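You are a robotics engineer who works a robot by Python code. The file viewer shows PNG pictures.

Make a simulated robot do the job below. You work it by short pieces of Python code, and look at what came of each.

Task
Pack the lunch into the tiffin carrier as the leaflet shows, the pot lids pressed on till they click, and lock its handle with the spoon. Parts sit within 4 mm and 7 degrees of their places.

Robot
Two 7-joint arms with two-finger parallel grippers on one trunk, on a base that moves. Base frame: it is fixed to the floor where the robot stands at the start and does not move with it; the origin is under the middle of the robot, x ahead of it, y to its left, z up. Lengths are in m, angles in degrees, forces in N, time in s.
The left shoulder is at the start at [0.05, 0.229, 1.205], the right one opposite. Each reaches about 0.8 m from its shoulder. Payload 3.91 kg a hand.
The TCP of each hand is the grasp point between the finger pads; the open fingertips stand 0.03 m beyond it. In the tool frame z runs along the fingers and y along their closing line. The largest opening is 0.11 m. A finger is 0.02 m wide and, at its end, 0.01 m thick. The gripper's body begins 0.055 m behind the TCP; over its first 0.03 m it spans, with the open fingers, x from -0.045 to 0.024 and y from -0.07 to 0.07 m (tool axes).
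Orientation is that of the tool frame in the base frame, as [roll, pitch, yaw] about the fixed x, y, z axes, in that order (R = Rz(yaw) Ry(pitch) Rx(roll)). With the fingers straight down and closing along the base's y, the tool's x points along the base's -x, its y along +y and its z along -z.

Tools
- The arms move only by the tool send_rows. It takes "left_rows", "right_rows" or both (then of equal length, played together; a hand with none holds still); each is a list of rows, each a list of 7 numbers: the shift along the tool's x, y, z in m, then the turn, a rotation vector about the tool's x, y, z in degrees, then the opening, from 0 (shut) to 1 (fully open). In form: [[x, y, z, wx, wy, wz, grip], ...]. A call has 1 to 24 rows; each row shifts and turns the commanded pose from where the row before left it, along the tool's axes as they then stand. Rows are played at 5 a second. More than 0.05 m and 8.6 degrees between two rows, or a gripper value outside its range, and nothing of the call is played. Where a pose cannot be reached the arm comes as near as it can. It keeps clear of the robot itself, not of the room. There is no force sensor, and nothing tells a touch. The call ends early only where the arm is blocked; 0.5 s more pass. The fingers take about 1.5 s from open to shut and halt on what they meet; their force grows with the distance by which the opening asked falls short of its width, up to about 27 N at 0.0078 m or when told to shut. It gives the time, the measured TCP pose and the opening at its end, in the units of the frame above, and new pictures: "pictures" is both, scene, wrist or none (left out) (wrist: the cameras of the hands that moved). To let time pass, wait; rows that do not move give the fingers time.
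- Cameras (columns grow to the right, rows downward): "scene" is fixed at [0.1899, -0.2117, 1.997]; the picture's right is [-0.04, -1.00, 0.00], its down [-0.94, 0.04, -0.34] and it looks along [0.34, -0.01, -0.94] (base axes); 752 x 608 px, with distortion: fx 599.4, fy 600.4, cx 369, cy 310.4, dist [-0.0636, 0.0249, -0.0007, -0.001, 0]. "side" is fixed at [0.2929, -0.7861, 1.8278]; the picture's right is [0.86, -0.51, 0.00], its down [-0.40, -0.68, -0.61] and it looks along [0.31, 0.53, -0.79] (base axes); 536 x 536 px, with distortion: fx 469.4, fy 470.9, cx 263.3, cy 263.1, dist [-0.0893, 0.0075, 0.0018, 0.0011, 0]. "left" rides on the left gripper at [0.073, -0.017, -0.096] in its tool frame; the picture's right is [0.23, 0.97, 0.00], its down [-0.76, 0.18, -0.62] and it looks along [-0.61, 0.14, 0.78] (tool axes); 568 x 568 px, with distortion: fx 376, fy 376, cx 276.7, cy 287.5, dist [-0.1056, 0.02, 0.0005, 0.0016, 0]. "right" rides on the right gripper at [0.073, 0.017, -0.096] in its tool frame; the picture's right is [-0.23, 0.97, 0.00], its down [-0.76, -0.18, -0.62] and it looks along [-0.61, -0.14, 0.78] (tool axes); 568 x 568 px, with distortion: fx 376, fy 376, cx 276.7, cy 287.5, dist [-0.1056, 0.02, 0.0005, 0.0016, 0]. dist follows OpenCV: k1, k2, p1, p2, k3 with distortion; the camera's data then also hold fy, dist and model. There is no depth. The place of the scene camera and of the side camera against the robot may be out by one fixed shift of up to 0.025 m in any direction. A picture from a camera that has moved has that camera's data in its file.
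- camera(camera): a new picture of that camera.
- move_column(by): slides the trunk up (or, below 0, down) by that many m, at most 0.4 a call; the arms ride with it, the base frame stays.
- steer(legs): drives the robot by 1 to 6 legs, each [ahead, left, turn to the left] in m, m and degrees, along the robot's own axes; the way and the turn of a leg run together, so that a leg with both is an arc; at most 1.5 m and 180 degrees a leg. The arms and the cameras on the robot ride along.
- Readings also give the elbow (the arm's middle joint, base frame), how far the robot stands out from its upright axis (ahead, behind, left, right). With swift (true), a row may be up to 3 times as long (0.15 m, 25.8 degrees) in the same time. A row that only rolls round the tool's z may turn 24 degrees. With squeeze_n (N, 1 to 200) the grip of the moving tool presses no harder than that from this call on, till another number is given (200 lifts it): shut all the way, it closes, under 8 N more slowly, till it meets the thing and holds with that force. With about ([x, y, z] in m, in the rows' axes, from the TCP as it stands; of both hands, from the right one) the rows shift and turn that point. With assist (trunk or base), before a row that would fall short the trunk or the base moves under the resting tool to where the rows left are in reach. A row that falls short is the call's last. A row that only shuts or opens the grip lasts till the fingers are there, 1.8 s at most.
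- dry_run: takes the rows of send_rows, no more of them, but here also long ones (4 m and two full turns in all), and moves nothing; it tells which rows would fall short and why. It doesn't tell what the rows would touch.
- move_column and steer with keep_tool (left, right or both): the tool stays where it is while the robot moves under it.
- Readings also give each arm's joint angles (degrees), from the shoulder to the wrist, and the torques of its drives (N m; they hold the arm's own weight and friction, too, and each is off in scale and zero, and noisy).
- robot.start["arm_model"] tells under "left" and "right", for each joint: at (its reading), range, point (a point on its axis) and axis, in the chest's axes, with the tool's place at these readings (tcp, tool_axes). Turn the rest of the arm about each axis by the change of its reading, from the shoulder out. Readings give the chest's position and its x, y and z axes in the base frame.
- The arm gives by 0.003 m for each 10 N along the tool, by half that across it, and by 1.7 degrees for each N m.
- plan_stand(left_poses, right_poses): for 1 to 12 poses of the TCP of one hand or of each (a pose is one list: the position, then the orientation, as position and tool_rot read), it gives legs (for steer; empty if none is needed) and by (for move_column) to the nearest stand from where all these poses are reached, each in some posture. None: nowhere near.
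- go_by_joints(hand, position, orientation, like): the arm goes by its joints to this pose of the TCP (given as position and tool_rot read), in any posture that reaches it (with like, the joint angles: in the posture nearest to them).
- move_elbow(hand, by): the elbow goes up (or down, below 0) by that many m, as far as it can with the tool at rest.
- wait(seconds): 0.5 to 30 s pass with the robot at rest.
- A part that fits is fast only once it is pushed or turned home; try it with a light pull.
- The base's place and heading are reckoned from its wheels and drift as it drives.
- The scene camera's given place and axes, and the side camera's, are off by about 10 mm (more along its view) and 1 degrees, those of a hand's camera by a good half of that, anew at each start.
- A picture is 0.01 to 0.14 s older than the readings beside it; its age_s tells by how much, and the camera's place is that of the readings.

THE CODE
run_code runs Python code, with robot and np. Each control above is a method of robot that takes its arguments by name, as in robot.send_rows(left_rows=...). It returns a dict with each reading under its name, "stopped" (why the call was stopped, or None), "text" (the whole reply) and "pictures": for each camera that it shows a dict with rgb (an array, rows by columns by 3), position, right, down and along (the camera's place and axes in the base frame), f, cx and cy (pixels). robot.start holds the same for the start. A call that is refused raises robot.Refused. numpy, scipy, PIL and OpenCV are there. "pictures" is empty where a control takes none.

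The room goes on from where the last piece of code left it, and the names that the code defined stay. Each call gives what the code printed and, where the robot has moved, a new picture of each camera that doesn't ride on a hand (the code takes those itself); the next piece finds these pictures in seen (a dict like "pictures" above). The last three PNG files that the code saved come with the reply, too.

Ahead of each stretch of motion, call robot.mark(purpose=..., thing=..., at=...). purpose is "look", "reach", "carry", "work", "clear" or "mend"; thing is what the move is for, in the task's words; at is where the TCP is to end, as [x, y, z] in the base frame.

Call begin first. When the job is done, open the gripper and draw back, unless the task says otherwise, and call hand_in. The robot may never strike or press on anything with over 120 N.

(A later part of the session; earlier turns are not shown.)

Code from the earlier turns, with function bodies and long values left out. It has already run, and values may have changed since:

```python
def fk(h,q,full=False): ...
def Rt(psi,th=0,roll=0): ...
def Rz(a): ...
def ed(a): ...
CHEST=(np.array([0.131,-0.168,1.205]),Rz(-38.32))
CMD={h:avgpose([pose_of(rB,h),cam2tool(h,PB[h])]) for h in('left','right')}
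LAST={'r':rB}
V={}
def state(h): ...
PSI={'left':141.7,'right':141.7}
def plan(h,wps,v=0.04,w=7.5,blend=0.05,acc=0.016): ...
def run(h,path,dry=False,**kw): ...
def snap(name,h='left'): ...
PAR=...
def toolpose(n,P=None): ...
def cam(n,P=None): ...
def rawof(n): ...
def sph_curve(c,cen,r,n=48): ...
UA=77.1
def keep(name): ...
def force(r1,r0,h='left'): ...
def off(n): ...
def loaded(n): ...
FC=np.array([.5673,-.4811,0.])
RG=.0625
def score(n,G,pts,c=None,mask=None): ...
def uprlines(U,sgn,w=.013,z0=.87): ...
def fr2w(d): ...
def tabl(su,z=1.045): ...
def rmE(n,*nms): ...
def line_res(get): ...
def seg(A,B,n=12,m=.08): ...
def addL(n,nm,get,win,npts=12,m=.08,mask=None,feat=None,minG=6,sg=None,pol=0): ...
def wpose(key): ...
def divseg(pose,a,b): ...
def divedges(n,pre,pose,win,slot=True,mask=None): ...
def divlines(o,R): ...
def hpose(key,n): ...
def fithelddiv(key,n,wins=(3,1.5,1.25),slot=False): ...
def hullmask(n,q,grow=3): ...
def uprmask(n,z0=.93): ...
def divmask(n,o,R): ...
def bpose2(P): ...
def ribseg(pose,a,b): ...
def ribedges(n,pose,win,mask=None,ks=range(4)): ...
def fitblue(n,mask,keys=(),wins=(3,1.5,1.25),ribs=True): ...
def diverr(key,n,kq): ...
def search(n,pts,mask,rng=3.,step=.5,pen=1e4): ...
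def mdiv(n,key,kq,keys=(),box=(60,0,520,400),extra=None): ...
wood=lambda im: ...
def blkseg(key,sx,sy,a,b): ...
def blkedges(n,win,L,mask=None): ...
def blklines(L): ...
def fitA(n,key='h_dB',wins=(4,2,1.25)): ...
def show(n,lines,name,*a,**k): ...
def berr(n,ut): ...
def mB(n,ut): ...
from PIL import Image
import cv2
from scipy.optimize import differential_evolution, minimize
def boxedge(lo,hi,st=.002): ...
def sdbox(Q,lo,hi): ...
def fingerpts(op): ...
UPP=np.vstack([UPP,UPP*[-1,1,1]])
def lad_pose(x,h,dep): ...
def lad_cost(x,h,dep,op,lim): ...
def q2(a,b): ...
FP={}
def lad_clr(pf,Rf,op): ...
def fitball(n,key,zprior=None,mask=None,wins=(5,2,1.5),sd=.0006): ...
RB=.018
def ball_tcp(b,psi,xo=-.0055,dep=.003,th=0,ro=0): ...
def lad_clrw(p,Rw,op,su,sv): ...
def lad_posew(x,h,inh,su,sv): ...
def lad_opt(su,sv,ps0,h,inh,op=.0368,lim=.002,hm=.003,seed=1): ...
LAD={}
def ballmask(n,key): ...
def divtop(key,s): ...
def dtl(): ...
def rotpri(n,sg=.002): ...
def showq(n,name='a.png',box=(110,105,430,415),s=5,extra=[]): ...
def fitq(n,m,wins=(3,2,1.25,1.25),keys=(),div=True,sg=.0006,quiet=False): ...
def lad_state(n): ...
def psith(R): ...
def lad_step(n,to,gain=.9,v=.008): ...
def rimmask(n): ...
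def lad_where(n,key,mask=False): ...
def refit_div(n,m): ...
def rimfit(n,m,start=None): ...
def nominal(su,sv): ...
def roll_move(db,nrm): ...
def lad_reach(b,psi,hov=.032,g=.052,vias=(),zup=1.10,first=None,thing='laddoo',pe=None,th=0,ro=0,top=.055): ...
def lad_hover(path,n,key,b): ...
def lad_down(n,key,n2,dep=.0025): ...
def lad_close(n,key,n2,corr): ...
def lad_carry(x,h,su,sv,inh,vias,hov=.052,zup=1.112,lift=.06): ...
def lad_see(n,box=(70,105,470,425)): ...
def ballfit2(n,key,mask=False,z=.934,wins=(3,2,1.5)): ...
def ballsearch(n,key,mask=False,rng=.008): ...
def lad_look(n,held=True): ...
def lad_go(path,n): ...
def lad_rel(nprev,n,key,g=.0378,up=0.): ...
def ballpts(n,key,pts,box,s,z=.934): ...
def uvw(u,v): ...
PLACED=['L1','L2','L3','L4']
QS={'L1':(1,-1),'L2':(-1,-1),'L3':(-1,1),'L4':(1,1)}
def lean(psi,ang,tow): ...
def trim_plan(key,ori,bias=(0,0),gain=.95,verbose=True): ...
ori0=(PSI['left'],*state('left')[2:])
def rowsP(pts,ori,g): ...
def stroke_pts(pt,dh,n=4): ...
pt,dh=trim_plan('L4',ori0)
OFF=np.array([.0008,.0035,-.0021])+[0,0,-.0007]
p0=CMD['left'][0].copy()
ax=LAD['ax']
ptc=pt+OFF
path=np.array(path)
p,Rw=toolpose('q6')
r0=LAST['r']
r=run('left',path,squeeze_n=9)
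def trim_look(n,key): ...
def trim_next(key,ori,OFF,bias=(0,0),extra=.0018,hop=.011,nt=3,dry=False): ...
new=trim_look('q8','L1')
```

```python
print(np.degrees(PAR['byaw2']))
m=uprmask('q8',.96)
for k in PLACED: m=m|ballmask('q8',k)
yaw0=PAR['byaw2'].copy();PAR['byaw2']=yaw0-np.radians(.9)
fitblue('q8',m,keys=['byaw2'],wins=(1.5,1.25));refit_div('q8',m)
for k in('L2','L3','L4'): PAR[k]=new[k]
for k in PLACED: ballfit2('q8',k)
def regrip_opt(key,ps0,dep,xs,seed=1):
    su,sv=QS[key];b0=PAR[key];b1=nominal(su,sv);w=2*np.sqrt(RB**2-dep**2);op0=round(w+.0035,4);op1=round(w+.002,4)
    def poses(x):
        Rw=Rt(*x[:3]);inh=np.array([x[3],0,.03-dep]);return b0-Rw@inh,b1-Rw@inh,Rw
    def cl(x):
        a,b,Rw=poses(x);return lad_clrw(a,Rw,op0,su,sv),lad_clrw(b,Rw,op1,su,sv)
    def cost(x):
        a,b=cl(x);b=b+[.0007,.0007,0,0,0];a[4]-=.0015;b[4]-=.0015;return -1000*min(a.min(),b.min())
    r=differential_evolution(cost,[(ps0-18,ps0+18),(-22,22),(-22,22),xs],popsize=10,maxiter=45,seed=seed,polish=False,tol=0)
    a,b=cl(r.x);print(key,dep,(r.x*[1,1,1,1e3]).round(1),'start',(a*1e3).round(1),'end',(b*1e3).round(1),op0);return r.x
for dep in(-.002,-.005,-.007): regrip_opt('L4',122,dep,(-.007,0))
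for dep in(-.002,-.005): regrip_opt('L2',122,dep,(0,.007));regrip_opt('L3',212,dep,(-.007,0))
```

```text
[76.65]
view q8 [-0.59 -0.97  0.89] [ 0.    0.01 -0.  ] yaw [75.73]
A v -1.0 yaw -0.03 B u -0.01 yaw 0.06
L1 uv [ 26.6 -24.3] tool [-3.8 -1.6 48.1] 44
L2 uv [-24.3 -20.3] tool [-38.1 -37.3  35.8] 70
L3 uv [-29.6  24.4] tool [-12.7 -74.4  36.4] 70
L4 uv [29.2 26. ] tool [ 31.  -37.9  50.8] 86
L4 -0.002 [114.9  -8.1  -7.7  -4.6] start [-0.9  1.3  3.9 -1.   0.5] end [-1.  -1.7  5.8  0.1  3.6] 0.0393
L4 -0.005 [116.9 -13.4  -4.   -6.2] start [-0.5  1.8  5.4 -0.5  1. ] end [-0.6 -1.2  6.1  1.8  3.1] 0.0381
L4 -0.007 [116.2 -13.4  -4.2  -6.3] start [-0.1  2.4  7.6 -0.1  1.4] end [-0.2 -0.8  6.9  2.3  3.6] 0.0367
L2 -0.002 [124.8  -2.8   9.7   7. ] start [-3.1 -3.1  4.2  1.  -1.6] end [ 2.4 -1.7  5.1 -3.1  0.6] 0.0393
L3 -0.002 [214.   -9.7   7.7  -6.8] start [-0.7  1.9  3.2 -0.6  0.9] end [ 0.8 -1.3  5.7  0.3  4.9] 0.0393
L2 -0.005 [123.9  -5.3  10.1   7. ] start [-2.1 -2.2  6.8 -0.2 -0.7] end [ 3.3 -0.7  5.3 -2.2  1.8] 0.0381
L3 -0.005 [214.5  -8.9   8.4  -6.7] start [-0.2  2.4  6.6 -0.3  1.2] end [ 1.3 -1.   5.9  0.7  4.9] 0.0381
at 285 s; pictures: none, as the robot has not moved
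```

```python
def regrip_opt(key,ps0,dep,xs,seed=1,frac=1.,dps=18,gap=.003):
    su,sv=QS[key];b0=PAR[key];b1=b0+(nominal(su,sv)-b0)*frac;w=2*np.sqrt(RB**2-dep**2);op0=round(w+gap,4);op1=round(w+.002,4)
    def poses(x):
        Rw=Rt(*x[:3]);inh=np.array([x[3],0,.03-dep]);return b0-Rw@inh,b1-Rw@inh,Rw
    def cl(x):
        a,b,Rw=poses(x);return lad_clrw(a,Rw,op0,su,sv),lad_clrw(b,Rw,op1,su,sv)
    def cost(x):
        a,b=cl(x);b=b+[.0007,.0007,0,.0007,0];a[4]-=.0015;b[4]-=.0015;a[3]+=.0007;return -1000*min(a.min(),b.min())
    r=differential_evolution(cost,[(ps0-dps,ps0+dps),(-22,22),(-22,22),xs],popsize=12,maxiter=50,seed=seed,polish=False,tol=0)
    a,b=cl(r.x);print(key,dep,(r.x*[1,1,1,1e3]).round(1),'start',(a*1e3).round(1),'end',(b*1e3).round(1),op0);return r.x
SOL={}
for dep in(-.006,-.008,-.010): SOL['L2',dep]=regrip_opt('L2',122,dep,(0,.0075),frac=.85,dps=25)
for dep in(-.006,-.008): SOL['L4',dep]=regrip_opt('L4',122,dep,(-.007,0),frac=.9);SOL['L3',dep]=regrip_opt('L3',212,dep,(-.007,0),frac=.9)
```

```text
L2 -0.006 [123.2  -5.3  10.8   7.5] start [-1.3 -1.3  7.7 -0.6  0.2] end [ 3.2 -0.2  5.9 -2.   2.4] 0.0369
L2 -0.008 [122.4  -4.6  11.2   7.3] start [-0.8 -0.8  8.3  0.6  0.8] end [ 3.7  0.3  6.5 -1.5  3.1] 0.0352
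L2 -0.01 [121.5  -2.6  11.5   7.5] start [-0.1 -0.1  9.2  3.1  1.4] end [ 4.4  1.1  7.3 -0.8  3.7] 0.0329
L4 -0.006 [116.5 -13.   -4.8  -6.5] start [ 0.2  2.3  6.9 -0.5  1.7] end [-0.  -0.5  6.5  1.5  4.2] 0.0369
L3 -0.006 [215.   -8.4   9.6  -6.8] start [ 0.4  2.9  8.3 -0.3  1.9] end [ 1.6 -0.3  6.5  0.5  4.4] 0.0369
L4 -0.008 [116.  -13.6  -4.7  -6.7] start [ 0.7  3.   8.7 -0.   2.2] end [ 0.4 -0.   7.6  2.   4.4] 0.0352
L3 -0.008 [215.   -9.9   8.7  -7. ] start [0.9 3.4 9.6 0.2 2.4] end [2.1 0.2 7.  1.1 6.3] 0.0352
at 285 s; pictures: none, as the robot has not moved
```

```python
def rg_setup(key,x,dep,frac=.95):
    su,sv=QS[key];Rw=Rt(*x[:3]);inh=np.array([x[3],0,.03-dep]);ax=(-Rw[:,2]+[0,0,1])/2;ax/=ax[2]
    RG.update(key=key,x=x,dep=dep,inh=inh,ax=ax,Rw=Rw,su=su,sv=sv,op=round(2*np.sqrt(RB**2-dep**2)+.003,4));return PAR[key]-Rw@inh
def pathclr(path,OFF):
    cl=[];lo=[];bl=[]
    for k in np.vstack([np.linspace(a,b,5) for a,b in zip(path[:-1],path[1:])]):
        Rw=Rt(*k[3:6]);q=k[:3]-OFF;op=round(k[6],3);cl.append(lad_clrw(q,Rw,op,1,1)[3:]);F=FP[op]@Rw.T+q;D=(F-np.r_[PAR['dX'],0])@Rz(np.degrees(PAR['byaw2'][0]));lo.append(q2(np.minimum(np.abs(D[:,0]),np.abs(D[:,1]))-.00145,F[:,2]-.9512))
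        bl.append([np.linalg.norm(F-PAR[b],axis=1).min()-RB for b in PLACED])
    print('wall/body',(np.min(cl,0)*1000).round(1),'dividers',round(min(lo)*1000,1),'balls',(np.min(bl,0)*1000).round(1),'rows',len(path))
RG={};PAR['L1']=uvw(.0226,-.026)
x=regrip_opt('L4',122,-.007,(-.007,0),frac=.9);pg=rg_setup('L4',x,-.007)
OFF=np.array([.0003,.003,-.002]);p0=CMD['left'][0].copy();uu=ed(UA)
first=np.array(rowsP([p0-uu*.003+[0,0,-.0002],p0-uu*.006+[0,0,.0008],p0-uu*.007+[0,0,.005]],ori0,0))
sv_=(dict(CMD),dict(PSI));CMD['left']=(first[-1,:3],Rt(*ori0))
rest=plan('left',[dict(d=[0,0,.016],v=.012,b=.008),dict(p=pg+OFF+RG['ax']*.036+ed(UA-90)*.012,psi=x[0],th=x[1],ro=x[2],g=.02,v=.02,b=.01),dict(p=pg+OFF+RG['ax']*.027,g=RG['op'],v=.012,b=.006),dict(p=pg+OFF+RG['ax']*.010,v=.01)],acc=.012)
CMD.update(sv_[0]);path=np.vstack([first,rest]);pathclr(path[2:],OFF);print(path.round(4))
```

```text
L4 -0.007 [116.8 -13.9  -4.5  -6.9] start [ 0.5  2.6  7.9 -0.3  1.9] end [ 0.2 -0.2  7.   1.8  3.9] 0.0362
wall/body [0.7 0.9] dividers 1.5 balls [ 4.8 17.3 25.1  6.5] rows 8
[[  0.597   -0.4693   0.9785 117.5617 -12.2915  -7.7329   0.    ]
 [  0.5964  -0.4722   0.9795 117.5617 -12.2915  -7.7329   0.    ]
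 [  0.5962  -0.4732   0.9837 117.5617 -12.2915  -7.7329   0.    ]
 [  0.596   -0.4731   0.9937 117.5588 -12.2973  -7.7216   0.0001]
 [  0.5862  -0.4677   1.0013 117.3359 -12.7513  -6.8328   0.0056]
 [  0.5711  -0.4593   1.0039 116.9922 -13.4511  -5.463    0.0141]
 [  0.5576  -0.4527   1.003  116.7636 -13.9166  -4.552    0.0245]
 [  0.55    -0.45     0.9963 116.7549 -13.9344  -4.5171   0.0344]
 [  0.5486  -0.4486   0.9876 116.7549 -13.9344  -4.5171   0.0362]
 [  0.5484  -0.4476   0.9796 116.7549 -13.9344  -4.5171   0.0362]]
at 285 s; pictures: none, as the robot has not moved
```

```python
def rg_look(n,balls=None,fit=True):
    snap(n);PAR['v_'+n]=np.zeros(6);m=uprmask(n,.96);rimfit(n,m);m2=m.copy()
    for k in PLACED: m2=m2|ballmask(n,k)
    refit_div(n,m2)
    for k in(balls or[RG['key']]):
        try: ballsearch(n,k,rng=.004)
        except Exception as e: print(k,'unseen')
    p,Rw=toolpose(n);err=p+Rw@RG['inh']-PAR[RG['key']];dz=err[2];lat=err-RG['ax']*dz
    print('above',round(dz*1000,1),'lat uv',((lat@Rz(UA))*1000).round(2)[:2],'clear',(lad_clrw(p,Rw,V[n]['op'],RG['su'],RG['sv'])*1000).round(1),'off',(off(n)*1000).round(2))
    RG['dz']=dz;RG['lat']=lat
    showq(n,box=(70,100,480,425),s=3,extra=[sph_curve(cam(n),PAR[k],RB) for k in PLACED])
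robot.mark(purpose='mend',thing='laddoo',at=list(map(float,pg)))
r=run('left',path);rg_look('q9',['L4'])
```

```text
t=287.7 read-cmd [-0.8  -3.32  1.29 -0.08  0.09  0.07] open 0.0366 q [91.4, 6.7, -99.7, 64.9, -80.8, 96.0, -147.7] chestz 1.2017 ["left joints allow a turn about the tool's z of: [20.0, -330.0]"]
q9 cam-cmd [-0.75 -2.5   2.5   0.02  0.15  0.18]
view q9 [-0.7  -0.98  0.9 ] [-0. -0. -0.] {'b2o': (62, 0.1), 'b2i': (64, 0.12)}
A v -1.0 yaw -0.03 B u -0.02 yaw -0.05
L4 uv [29.2 26.4] tool [-8.4  0.2 47.3] 62
above 10.3 lat uv [-0.13  0.61] clear [ 2.1  3.5 12.9 -0.3  1. ] off [ 1.22  2.92 -2.16]
at 288 s; pictures: scene, side, a.png
```

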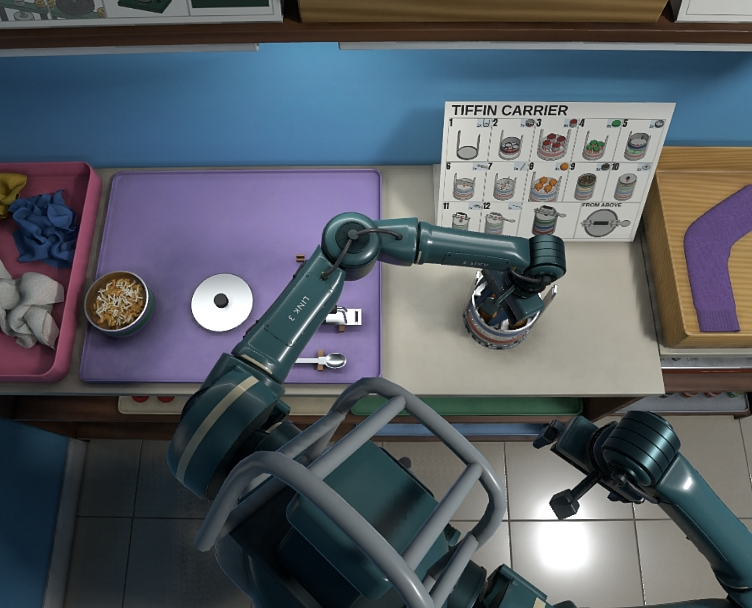

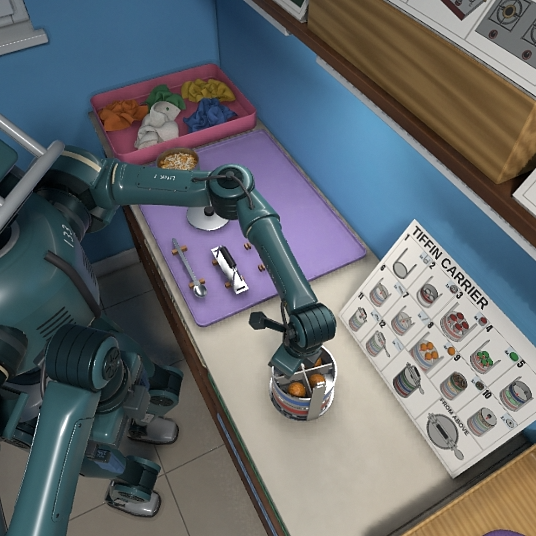

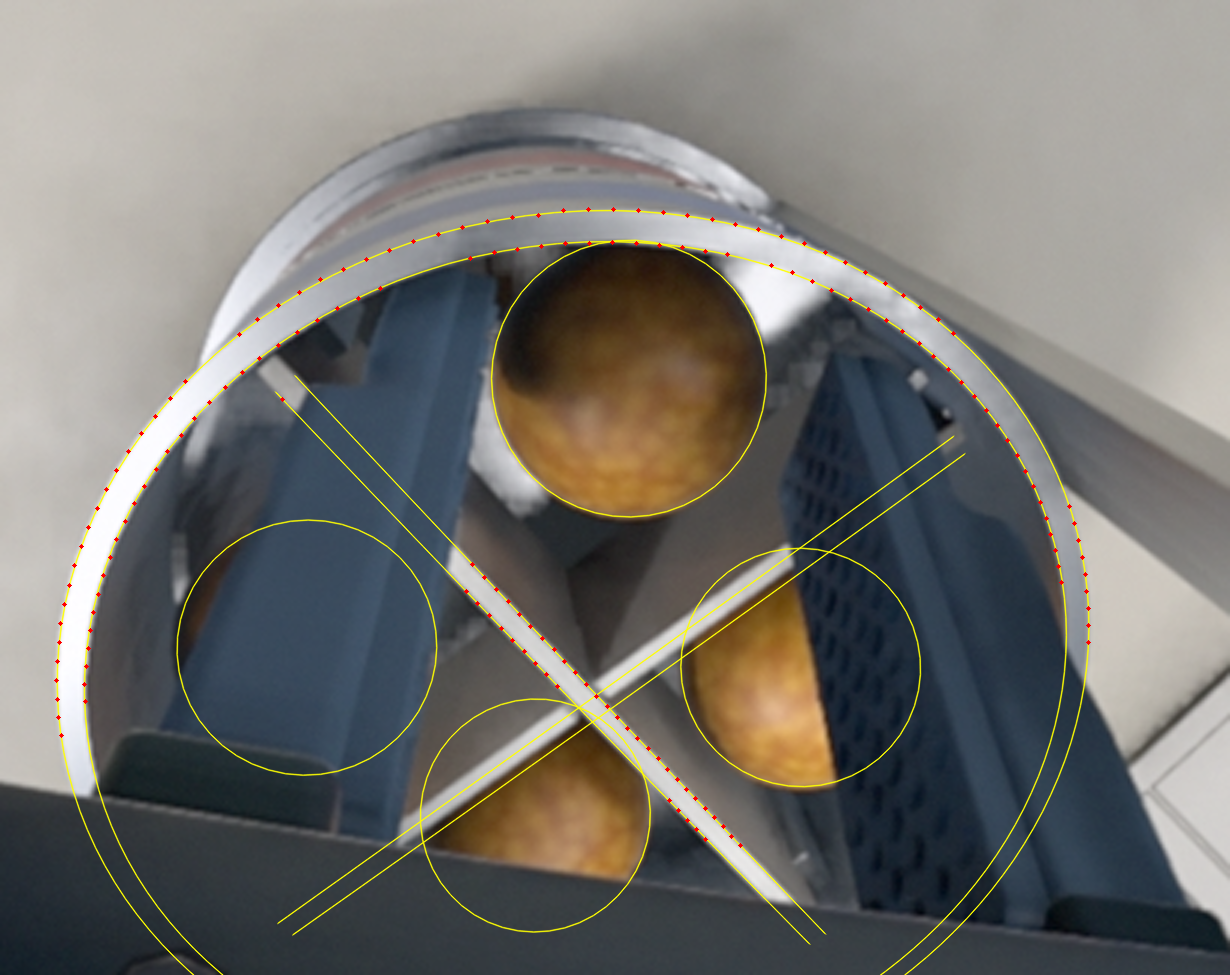

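```python
PAR['dA2'][:3]+=Rz(np.degrees(PAR['byaw2'][0]))@[0,.0012,0];refit_div('q9',uprmask('q9',.96))
def rg_pinch(n,gain=.6,sq=6):
    p0,ps,th,ro=state('left');o=(PSI['left'],th,ro);d=-RG['ax']*RG['dz']-gain*RG['lat']
    r0=LAST['r'];r=run('left',np.array(rowsP([p0+d*.3,p0+d*.75,p0+d],o,RG['op'])+rowsP([p0+d],o,0)),squeeze_n=sq);print(force(r,r0));rg_look(n)
rg_pinch('q10')
```

```text
A v 0.61 yaw -0.13 B u -0.02 yaw -0.05
t=293.6 read-cmd [-0.68 -2.93 12.09  0.13 -1.22  0.06] open 0.0107 q [91.4, 6.5, -100.2, 64.7, -81.7, 96.0, -147.6] chestz 1.2011 ["left joints allow a turn about the tool's z of: [20.0, -330.0]"]
[-1.3  1.1 19. ]
q10 cam-cmd [ 0.2  -3.24 11.    0.29 -1.19  0.11]
view q10 [ 0.53 -1.58  3.85] [ 0.   -0.02 -0.  ] {'b2o': (75, 0.29), 'b2i': (85, 0.18)}
A v 0.72 yaw -0.01 B u -0.01 yaw 0.13
L4 uv [30.4 25.3] tool [-7.5 -0.8 46.5] 21
above 9.4 lat uv [-0.21 -0.5 ] clear [ 7.8 12.7 22.   6.2  0.7] off [ -0.37   3.64 -11.55]
at 294 s; pictures: scene, side, a.png
```

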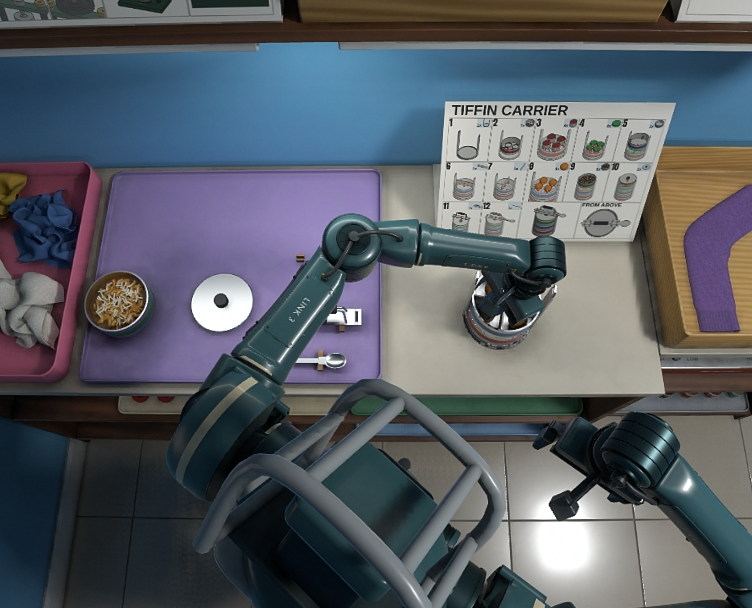

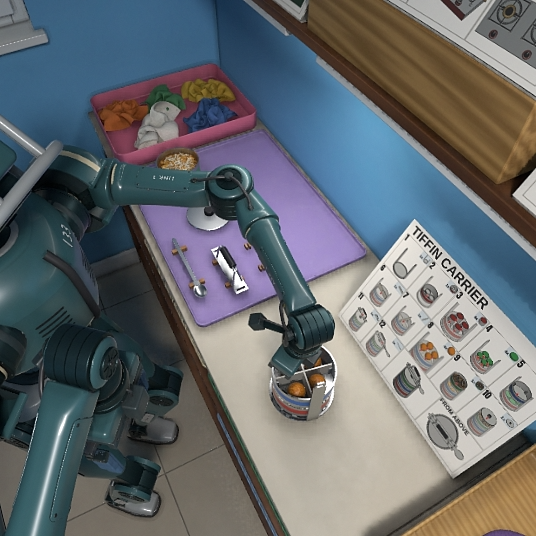

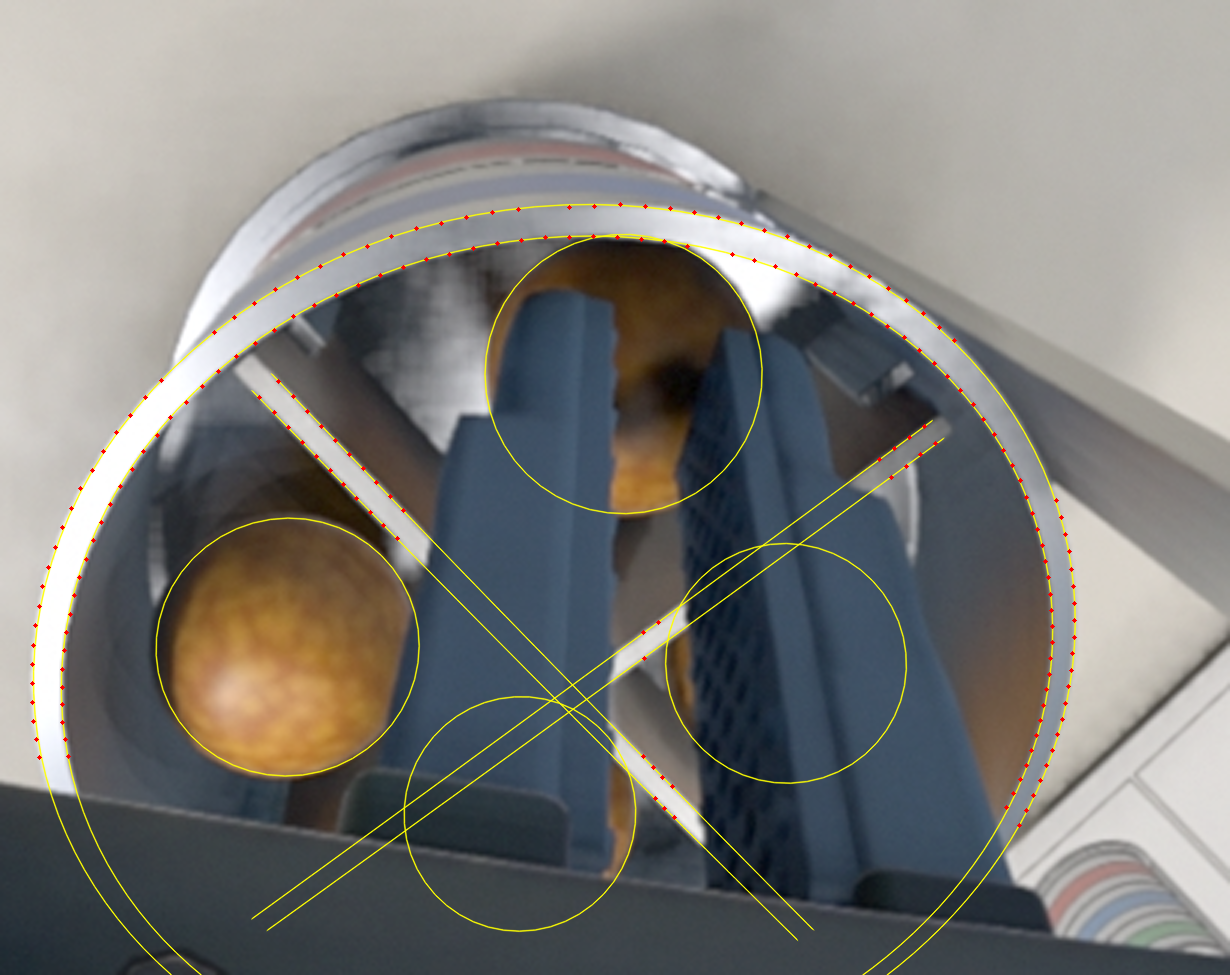

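```python
tabT=np.array([[u,v,z] for u in(.0654,.0691) for v,z in((-.0068,1.0435),(.0068,1.0435),(-.0095,1.039),(.0095,1.039))])@Rz(UA).T+FC
loaded('q10');PAR['v_q10']=np.zeros(6);rimfit('q10',uprmask('q10',.96))
for n in('q10','q9','q6','q5','n5','n10'):
    p,Rw=toolpose(n);print(n,((tabT-p)@Rw*1000).round(1)[[0,1,2,3]].tolist())
keep('q10')
a=cv2.resize(rawof('sc_q10')[230:350,450:590],None,fx=7,fy=7,interpolation=cv2.INTER_CUBIC);b=cv2.resize(rawof('si_q10')[300:420,240:350],None,fx=7,fy=7,interpolation=cv2.INTER_CUBIC)
Image.fromarray(np.hstack([a,b])).save('a.png')
```

```text
view q10 [ 0.62 -1.76  0.23] [-0. -0. -0.] {'b2o': (74, 0.13), 'b2i': (85, 0.09)}
q10 [[24.1, 55.2, -53.6], [32.6, 44.7, -52.6], [21.3, 56.9, -49.4], [33.2, 42.1, -48.0]]
q9 [[24.2, 55.5, -53.5], [32.6, 44.9, -52.2], [21.4, 57.2, -49.4], [33.2, 42.4, -47.6]]
q6 [[25.5, 62.1, -71.5], [34.2, 51.6, -71.0], [22.9, 63.6, -67.2], [34.9, 49.0, -66.5]]
q5 [[25.8, 63.2, -70.8], [34.5, 52.7, -70.3], [23.2, 64.7, -66.5], [35.2, 50.0, -65.8]]
n5 [[26.7, -54.8, -63.7], [17.3, -64.7, -63.8], [27.7, -52.1, -59.3], [14.7, -66.0, -59.5]]
n10 [[26.2, -50.4, -50.8], [16.9, -60.4, -50.9], [27.2, -47.8, -46.4], [14.2, -61.6, -46.6]]
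at 294 s; pictures: a.png
```

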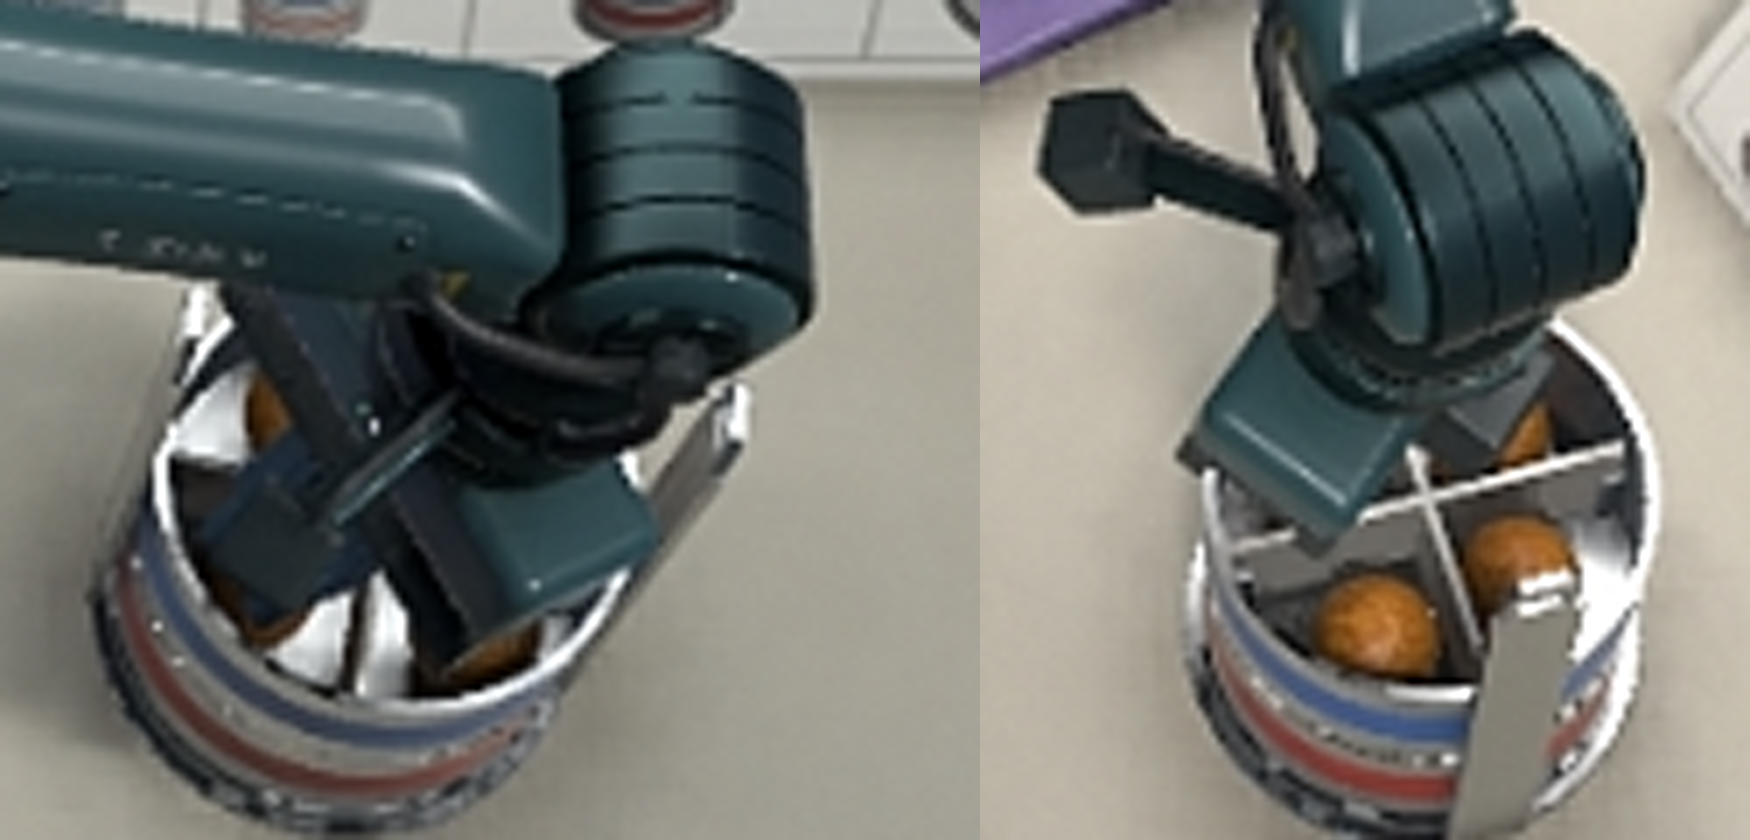

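```python
def lad_clrw(p,Rw,op,su,sv):
    if op not in FP: FP[op]=fingerpts(op)
    Fw=FP[op]@Rw.T+p;Rb=Rz(np.degrees(PAR['byaw2'][0]))
    F=(Fw-np.r_[PAR['blue2'][:2],0])@Rb;A=np.abs(F);D=(Fw-np.r_[PAR['dX'][:2],0])@Rb*[su,sv,1]
    dA=q2(D[:,1]-.00145,D[:,2]-.9512);dB=q2(D[:,0]-.00145,D[:,2]-.9512)
    rib=min(sdbox(A,[.0535,0,.9],[.062,.0049,.938]).min(),sdbox(A,[0,.0535,.9],[.0049,.062,.938]).min())
    w=q2(.0613-np.hypot(F[:,0],F[:,1]),F[:,2]-.961)
    U=(UPP@Rz(UA).T+np.r_[FC[:2],0]-p)@Rw
    b=min(sdbox(U,[-.0245,-.057,-.101],[.0245,.057,-.0535]).min(),sdbox(U,[-.046,-.018,-.1],[-.02,.018,-.0535]).min(),sdbox(U,[-.011,-op/2-.017,-.058],[.011,op/2+.017,.002]).min(),sdbox(U,[.03,-.036,-.135],[.102,.004,-.094]).min())
    return np.array([dA,dB,rib,w,b])
UPP[UPP[:,2]>1.0435,2]=1.0435
ballfit2('q10','L4')
def regrip_opt(key,ps0,dep,xs,seed=1,frac=1.,dps=18,gap=.003,hm=.003):
    su,sv=QS[key];b0=PAR[key];b1=b0+(nominal(su,sv)-b0)*frac;w=2*np.sqrt(RB**2-dep**2);op0=round(w+gap,4);op1=round(w+.002,4)
    def cl(x):
        Rw=Rt(*x[:3]);inh=np.array([x[3],0,.03-dep]);return lad_clrw(b0-Rw@inh,Rw,op0,su,sv),lad_clrw(b1-Rw@inh,Rw,op1,su,sv)
    def cost(x):
        a,b=cl(x);b=b+[.0007,.0007,0,.0007,0];hb=min(a[4],b[4]);a[3]+=.0007;return -1000*min(a[:4].min(),b[:4].min())+5000*max(0,hm-hb)
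    r=differential_evolution(cost,[(ps0-dps,ps0+dps),(-24,24),(-22,22),xs],popsize=12,maxiter=50,seed=seed,polish=False,tol=0)
    a,b=cl(r.x);print(key,dep,(r.x*[1,1,1,1e3]).round(1),'start',(a*1e3).round(1),'end',(b*1e3).round(1),op0);return r.x
PAR['L4']=uvw(.0294,.026)
for dep in(-.007,-.008): SOL['L4',dep]=regrip_opt('L4',120,dep,(-.007,0),frac=.85)
```

```text
L4 uv [30.7 25.3] tool [-7.2 -0.6 46.4] 28
L4 -0.007 [117.1 -13.3  -8.4  -6.9] start [-0.2  1.9  8.  -0.9  3.1] end [-0.4 -0.9  6.7  1.1  6.3] 0.0362
L4 -0.008 [117.1 -13.4  -8.4  -7. ] start [ 0.2  2.3  8.4 -0.5  3.1] end [-0.  -0.5  7.   1.5  6.3] 0.0352
at 294 s; pictures: none, as the robot has not moved
```

```python
x=np.array([117.1,-13.3,-8.4,-.0069]);pg=rg_setup('L4',x,-.0075);OFF=np.array([.0008,.003,-.0015])
p0,ps,th,ro=state('left');o0=np.array([PSI['left'],th,ro]);pe=pg+OFF+RG['ax']*.0115
path=np.array([np.r_[p0+[0,0,.007],o0,.012],np.r_[p0+[0,0,.014],o0,.02],np.r_[(p0+[0,0,.014]+pe)/2+[0,0,.001],(o0+x[:3])/2,RG['op']],np.r_[pe,x[:3],RG['op']]])
pathclr(path[1:],OFF)
robot.mark(purpose='mend',thing='laddoo',at=list(map(float,pg)))
r0=LAST['r'];r=run('left',path,squeeze_n=9);print(force(r,r0));rg_look('q11',['L4'])
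```

```text
wall/body [-0.2  2.5] dividers 3.5 balls [22.2 51.5 25.3  4. ] rows 3
t=294.9 read-cmd [-0.35 -1.81  1.61 -0.22 -0.    0.12] open 0.036 q [92.3, 5.7, -101.0, 66.0, -82.7, 96.6, -145.8] chestz 1.2016 ["left joints allow a turn about the tool's z of: [20.0, -320.0]"]
[ -0.1  -0.2 -19. ]
q11 cam-cmd [-0.47 -1.65  0.58 -0.08  0.08  0.19]
view q11 [-0.57 -1.23  0.21] [-0.  0. -0.] {'b2o': (62, 0.16), 'b2i': (61, 0.18)}
A v 0.94 yaw -1.42 B u -0.03 yaw -0.08
L4 uv [31.  24.9] tool [-8.2  0.9 48.7] 65
above 10.9 lat uv [-1.11  1.33] clear [ 4.1  3.9 12.6 -0.3  4.8] off [ 0.85  2.38 -0.94]
at 295 s; pictures: scene, side, a.png
```

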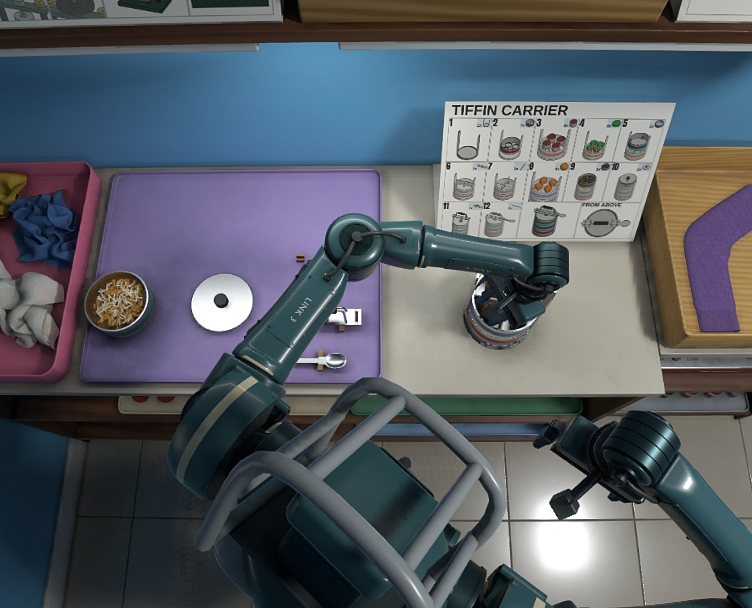

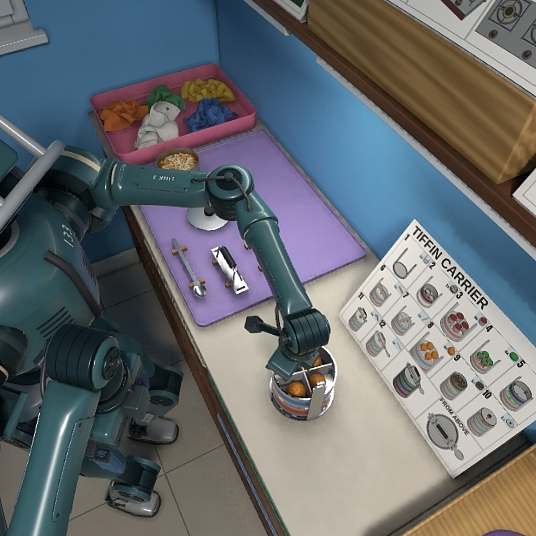

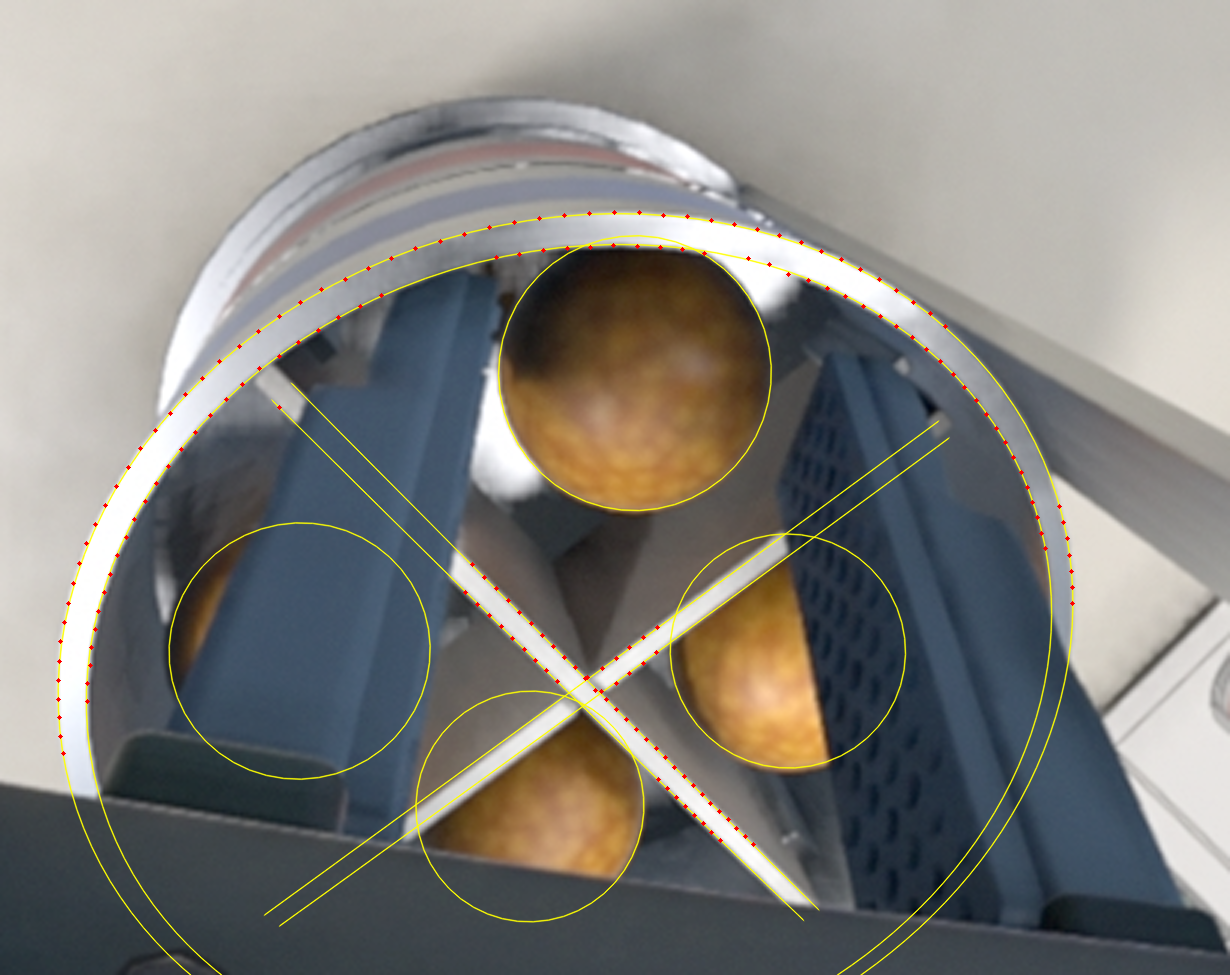

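```python
PAR['dA2'][3]=PAR['byaw2'][0]+np.pi
def rg_down(n,gain=.8,dzx=0.):
    p0,ps,th,ro=state('left');o=(PSI['left'],th,ro);d=-RG['ax']*(RG['dz']+dzx);l=-gain*RG['lat']
    r0=LAST['r'];r=run('left',np.array(rowsP([p0+d*.25+l,p0+d*.7+l,p0+d+l],o,RG['op'])));print(force(r,r0));rg_look(n)
rg_down('q12',dzx=.001)
```

```text
t=295.8 read-cmd [ 0.45 -3.37  8.33 -0.27 -0.36  0.15] open 0.0361 q [91.7, 5.7, -101.4, 65.7, -83.4, 95.9, -146.0] chestz 1.2024 ["left joints allow a turn about the tool's z of: [20.0, -320.0]"]
[ 0.5 -0.4 10.8]
q12 cam-cmd [-0.01 -2.35  1.58 -0.   -0.06  0.19]
view q12 [-0.22 -1.88  2.3 ] [-0. -0. -0.] {'b2o': (56, 0.17), 'b2i': (63, 0.12)}
A v 2.29 yaw -0.52 B u 0.01 yaw -0.09
L4 uv [31. 25.] tool [-6.2 -0.5 41.4] 53
above 3.7 lat uv [-0.78 -0.91] clear [-3.   3.2 10.2  1.   1.5] off [ 0.08  3.79 -5.6 ]
at 296 s; pictures: scene, side, a.png
```

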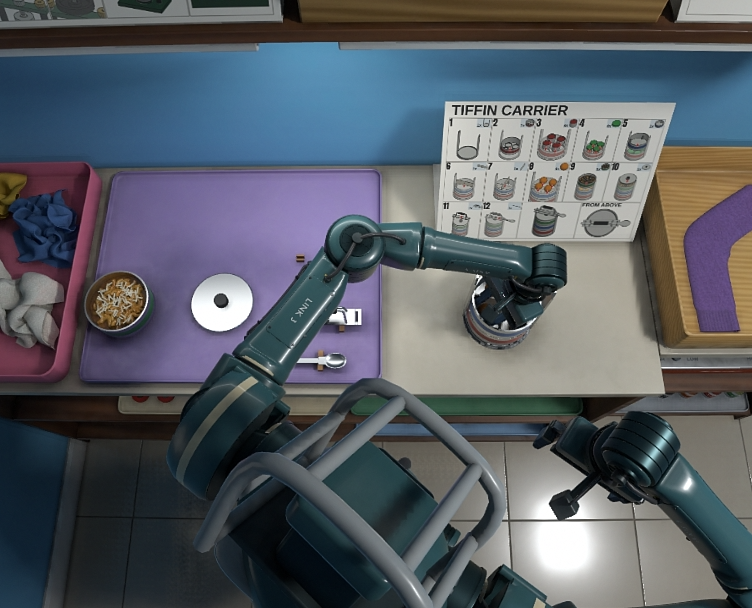

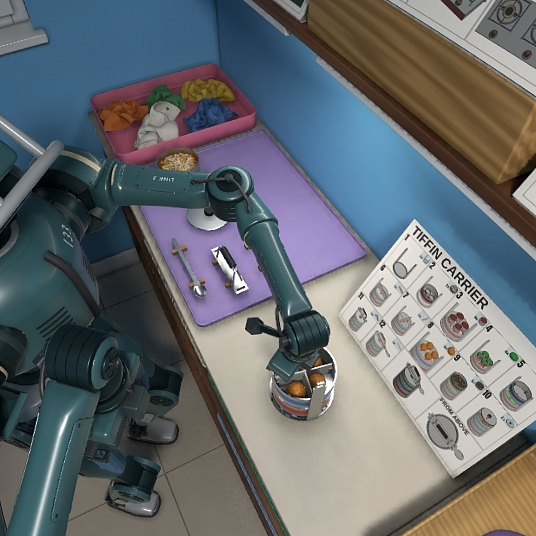

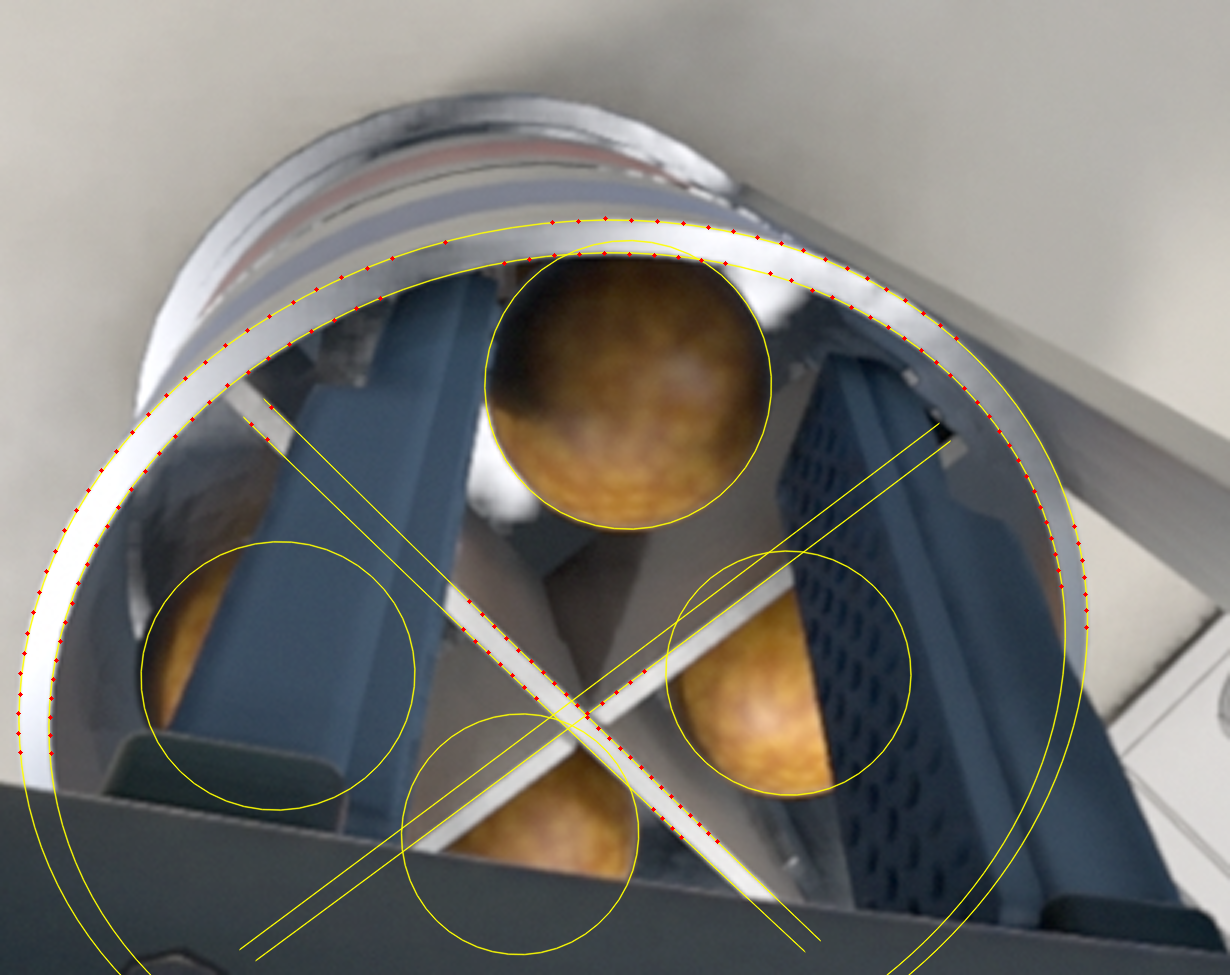

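```python
loaded('q12');PAR['v_q12']=np.zeros(6);rimfit('q12',uprmask('q12',.96))
PAR['dA2'][:3]+=Rz(np.degrees(PAR['byaw2'][0]))@[0,-.003,0];PAR['dA2'][3]=PAR['byaw2'][0]+np.pi;refit_div('q12',uprmask('q12',.96))
for n in('q10','q11','q12','q6'):
    p,Rw=toolpose(n);print(n,((tabT-p)@Rw*1000).round(1)[[0,1,2,3]].tolist())
p,Rw=toolpose('q12');o=.018
C=np.array([[x_,s*(o+y_),z_] for s in(1,-1) for z_ in(.03,.002) for x_ in(-.01,.01) for y_ in((0,.01) if z_>.01 else (.0145,))])
Wc=C@Rw.T+p;Db=(Wc-PAR['blue2']*[1,1,0])@Rz(np.degrees(PAR['byaw2'][0]))
for c_,d_ in zip(C,Db): print((c_*1000).round(1),(d_*1000).round(1),round(np.hypot(*d_[:2])*1000,1))
r=LAST['r'];print(np.array(r['left_joint torques'])-np.array(V['q11']['r']['left_joint torques']))
print(np.array(V['q10']['r']['left_joint torques'])-np.array(V['q11']['r']['left_joint torques']))
tp,tR,pts_,axs=fk('left',r['left_joint angles'],True)
for nm,q in(('tab',tabT[0]),('tipA',Wc[1]),('tipB',Wc[9]),('ball',PAR['L4'])):
    qc=CHEST[1].T@(q-CHEST[0]);print(nm,(-np.cross(axs,qc-pts_)@(CHEST[1].T@[0,0,10.])).round(2))
show('q12',[],'a.png',box=(130,150,430,330),s=6,g=.6,dots=False)
```

```text
view q12 [-0.15 -2.04  1.06] [-0. -0. -0.] {'b2o': (56, 0.16), 'b2i': (63, 0.12)}
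A v -0.83 yaw -0.18 B u -0.01 yaw -0.05
q10 [[24.1, 55.2, -53.6], [32.6, 44.7, -52.6], [21.3, 56.9, -49.4], [33.2, 42.1, -48.0]]
q11 [[22.4, 60.8, -49.0], [30.9, 50.2, -48.5], [19.7, 62.3, -44.7], [31.6, 47.5, -44.1]]
q12 [[24.0, 59.8, -56.1], [32.6, 49.2, -55.7], [21.3, 61.3, -51.8], [33.3, 46.5, -51.2]]
q6 [[25.5, 62.1, -71.5], [34.2, 51.6, -71.0], [22.9, 63.6, -67.2], [34.9, 49.0, -66.5]]
[-10.  18.  30.] [ 36.8   8.  946.8] 37.7
[-10.  28.  30.] [ 43.1   0.3 948.3] 43.1
[10. 18. 30.] [ 51.4  20.9 951.4] 55.5
[10. 28. 30.] [ 57.7  13.3 952.8] 59.2
[-10.   32.5   2. ] [ 38.5  -4.1 975.9] 38.8
[10.  32.5  2. ] [ 53.1   8.8 980.4] 53.8
[-10. -18.  30.] [ 14.1  35.4 941.6] 38.1
[-10. -28.  30.] [  7.8  43.  940.2] 43.7
[ 10. -18.  30.] [ 28.7  48.3 946.2] 56.2
[ 10. -28.  30.] [ 22.4  56.  944.7] 60.3
[-10.  -32.5   2. ] [ -2.5  45.4 966.5] 45.5
[ 10.  -32.5   2. ] [ 12.1  58.3 971. ] 59.6
[-5.2  -0.19 -2.34  0.15  0.2  -0.27  0.01]
[-8.72  0.14 -4.05  0.61  0.27 -1.21 -0.21]
tab [-4.65 -0.04 -1.87  0.32  0.34 -0.86 -0.1 ]
tipA [-4.68 -0.05 -2.1   0.33  0.26 -0.64 -0.07]
tipB [-4.26 -0.06 -2.47  0.25 -0.31 -0.5   0.08]
ball [-4.51 -0.05 -2.29  0.29  0.01 -0.55 -0.01]
at 296 s; pictures: a.png
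```

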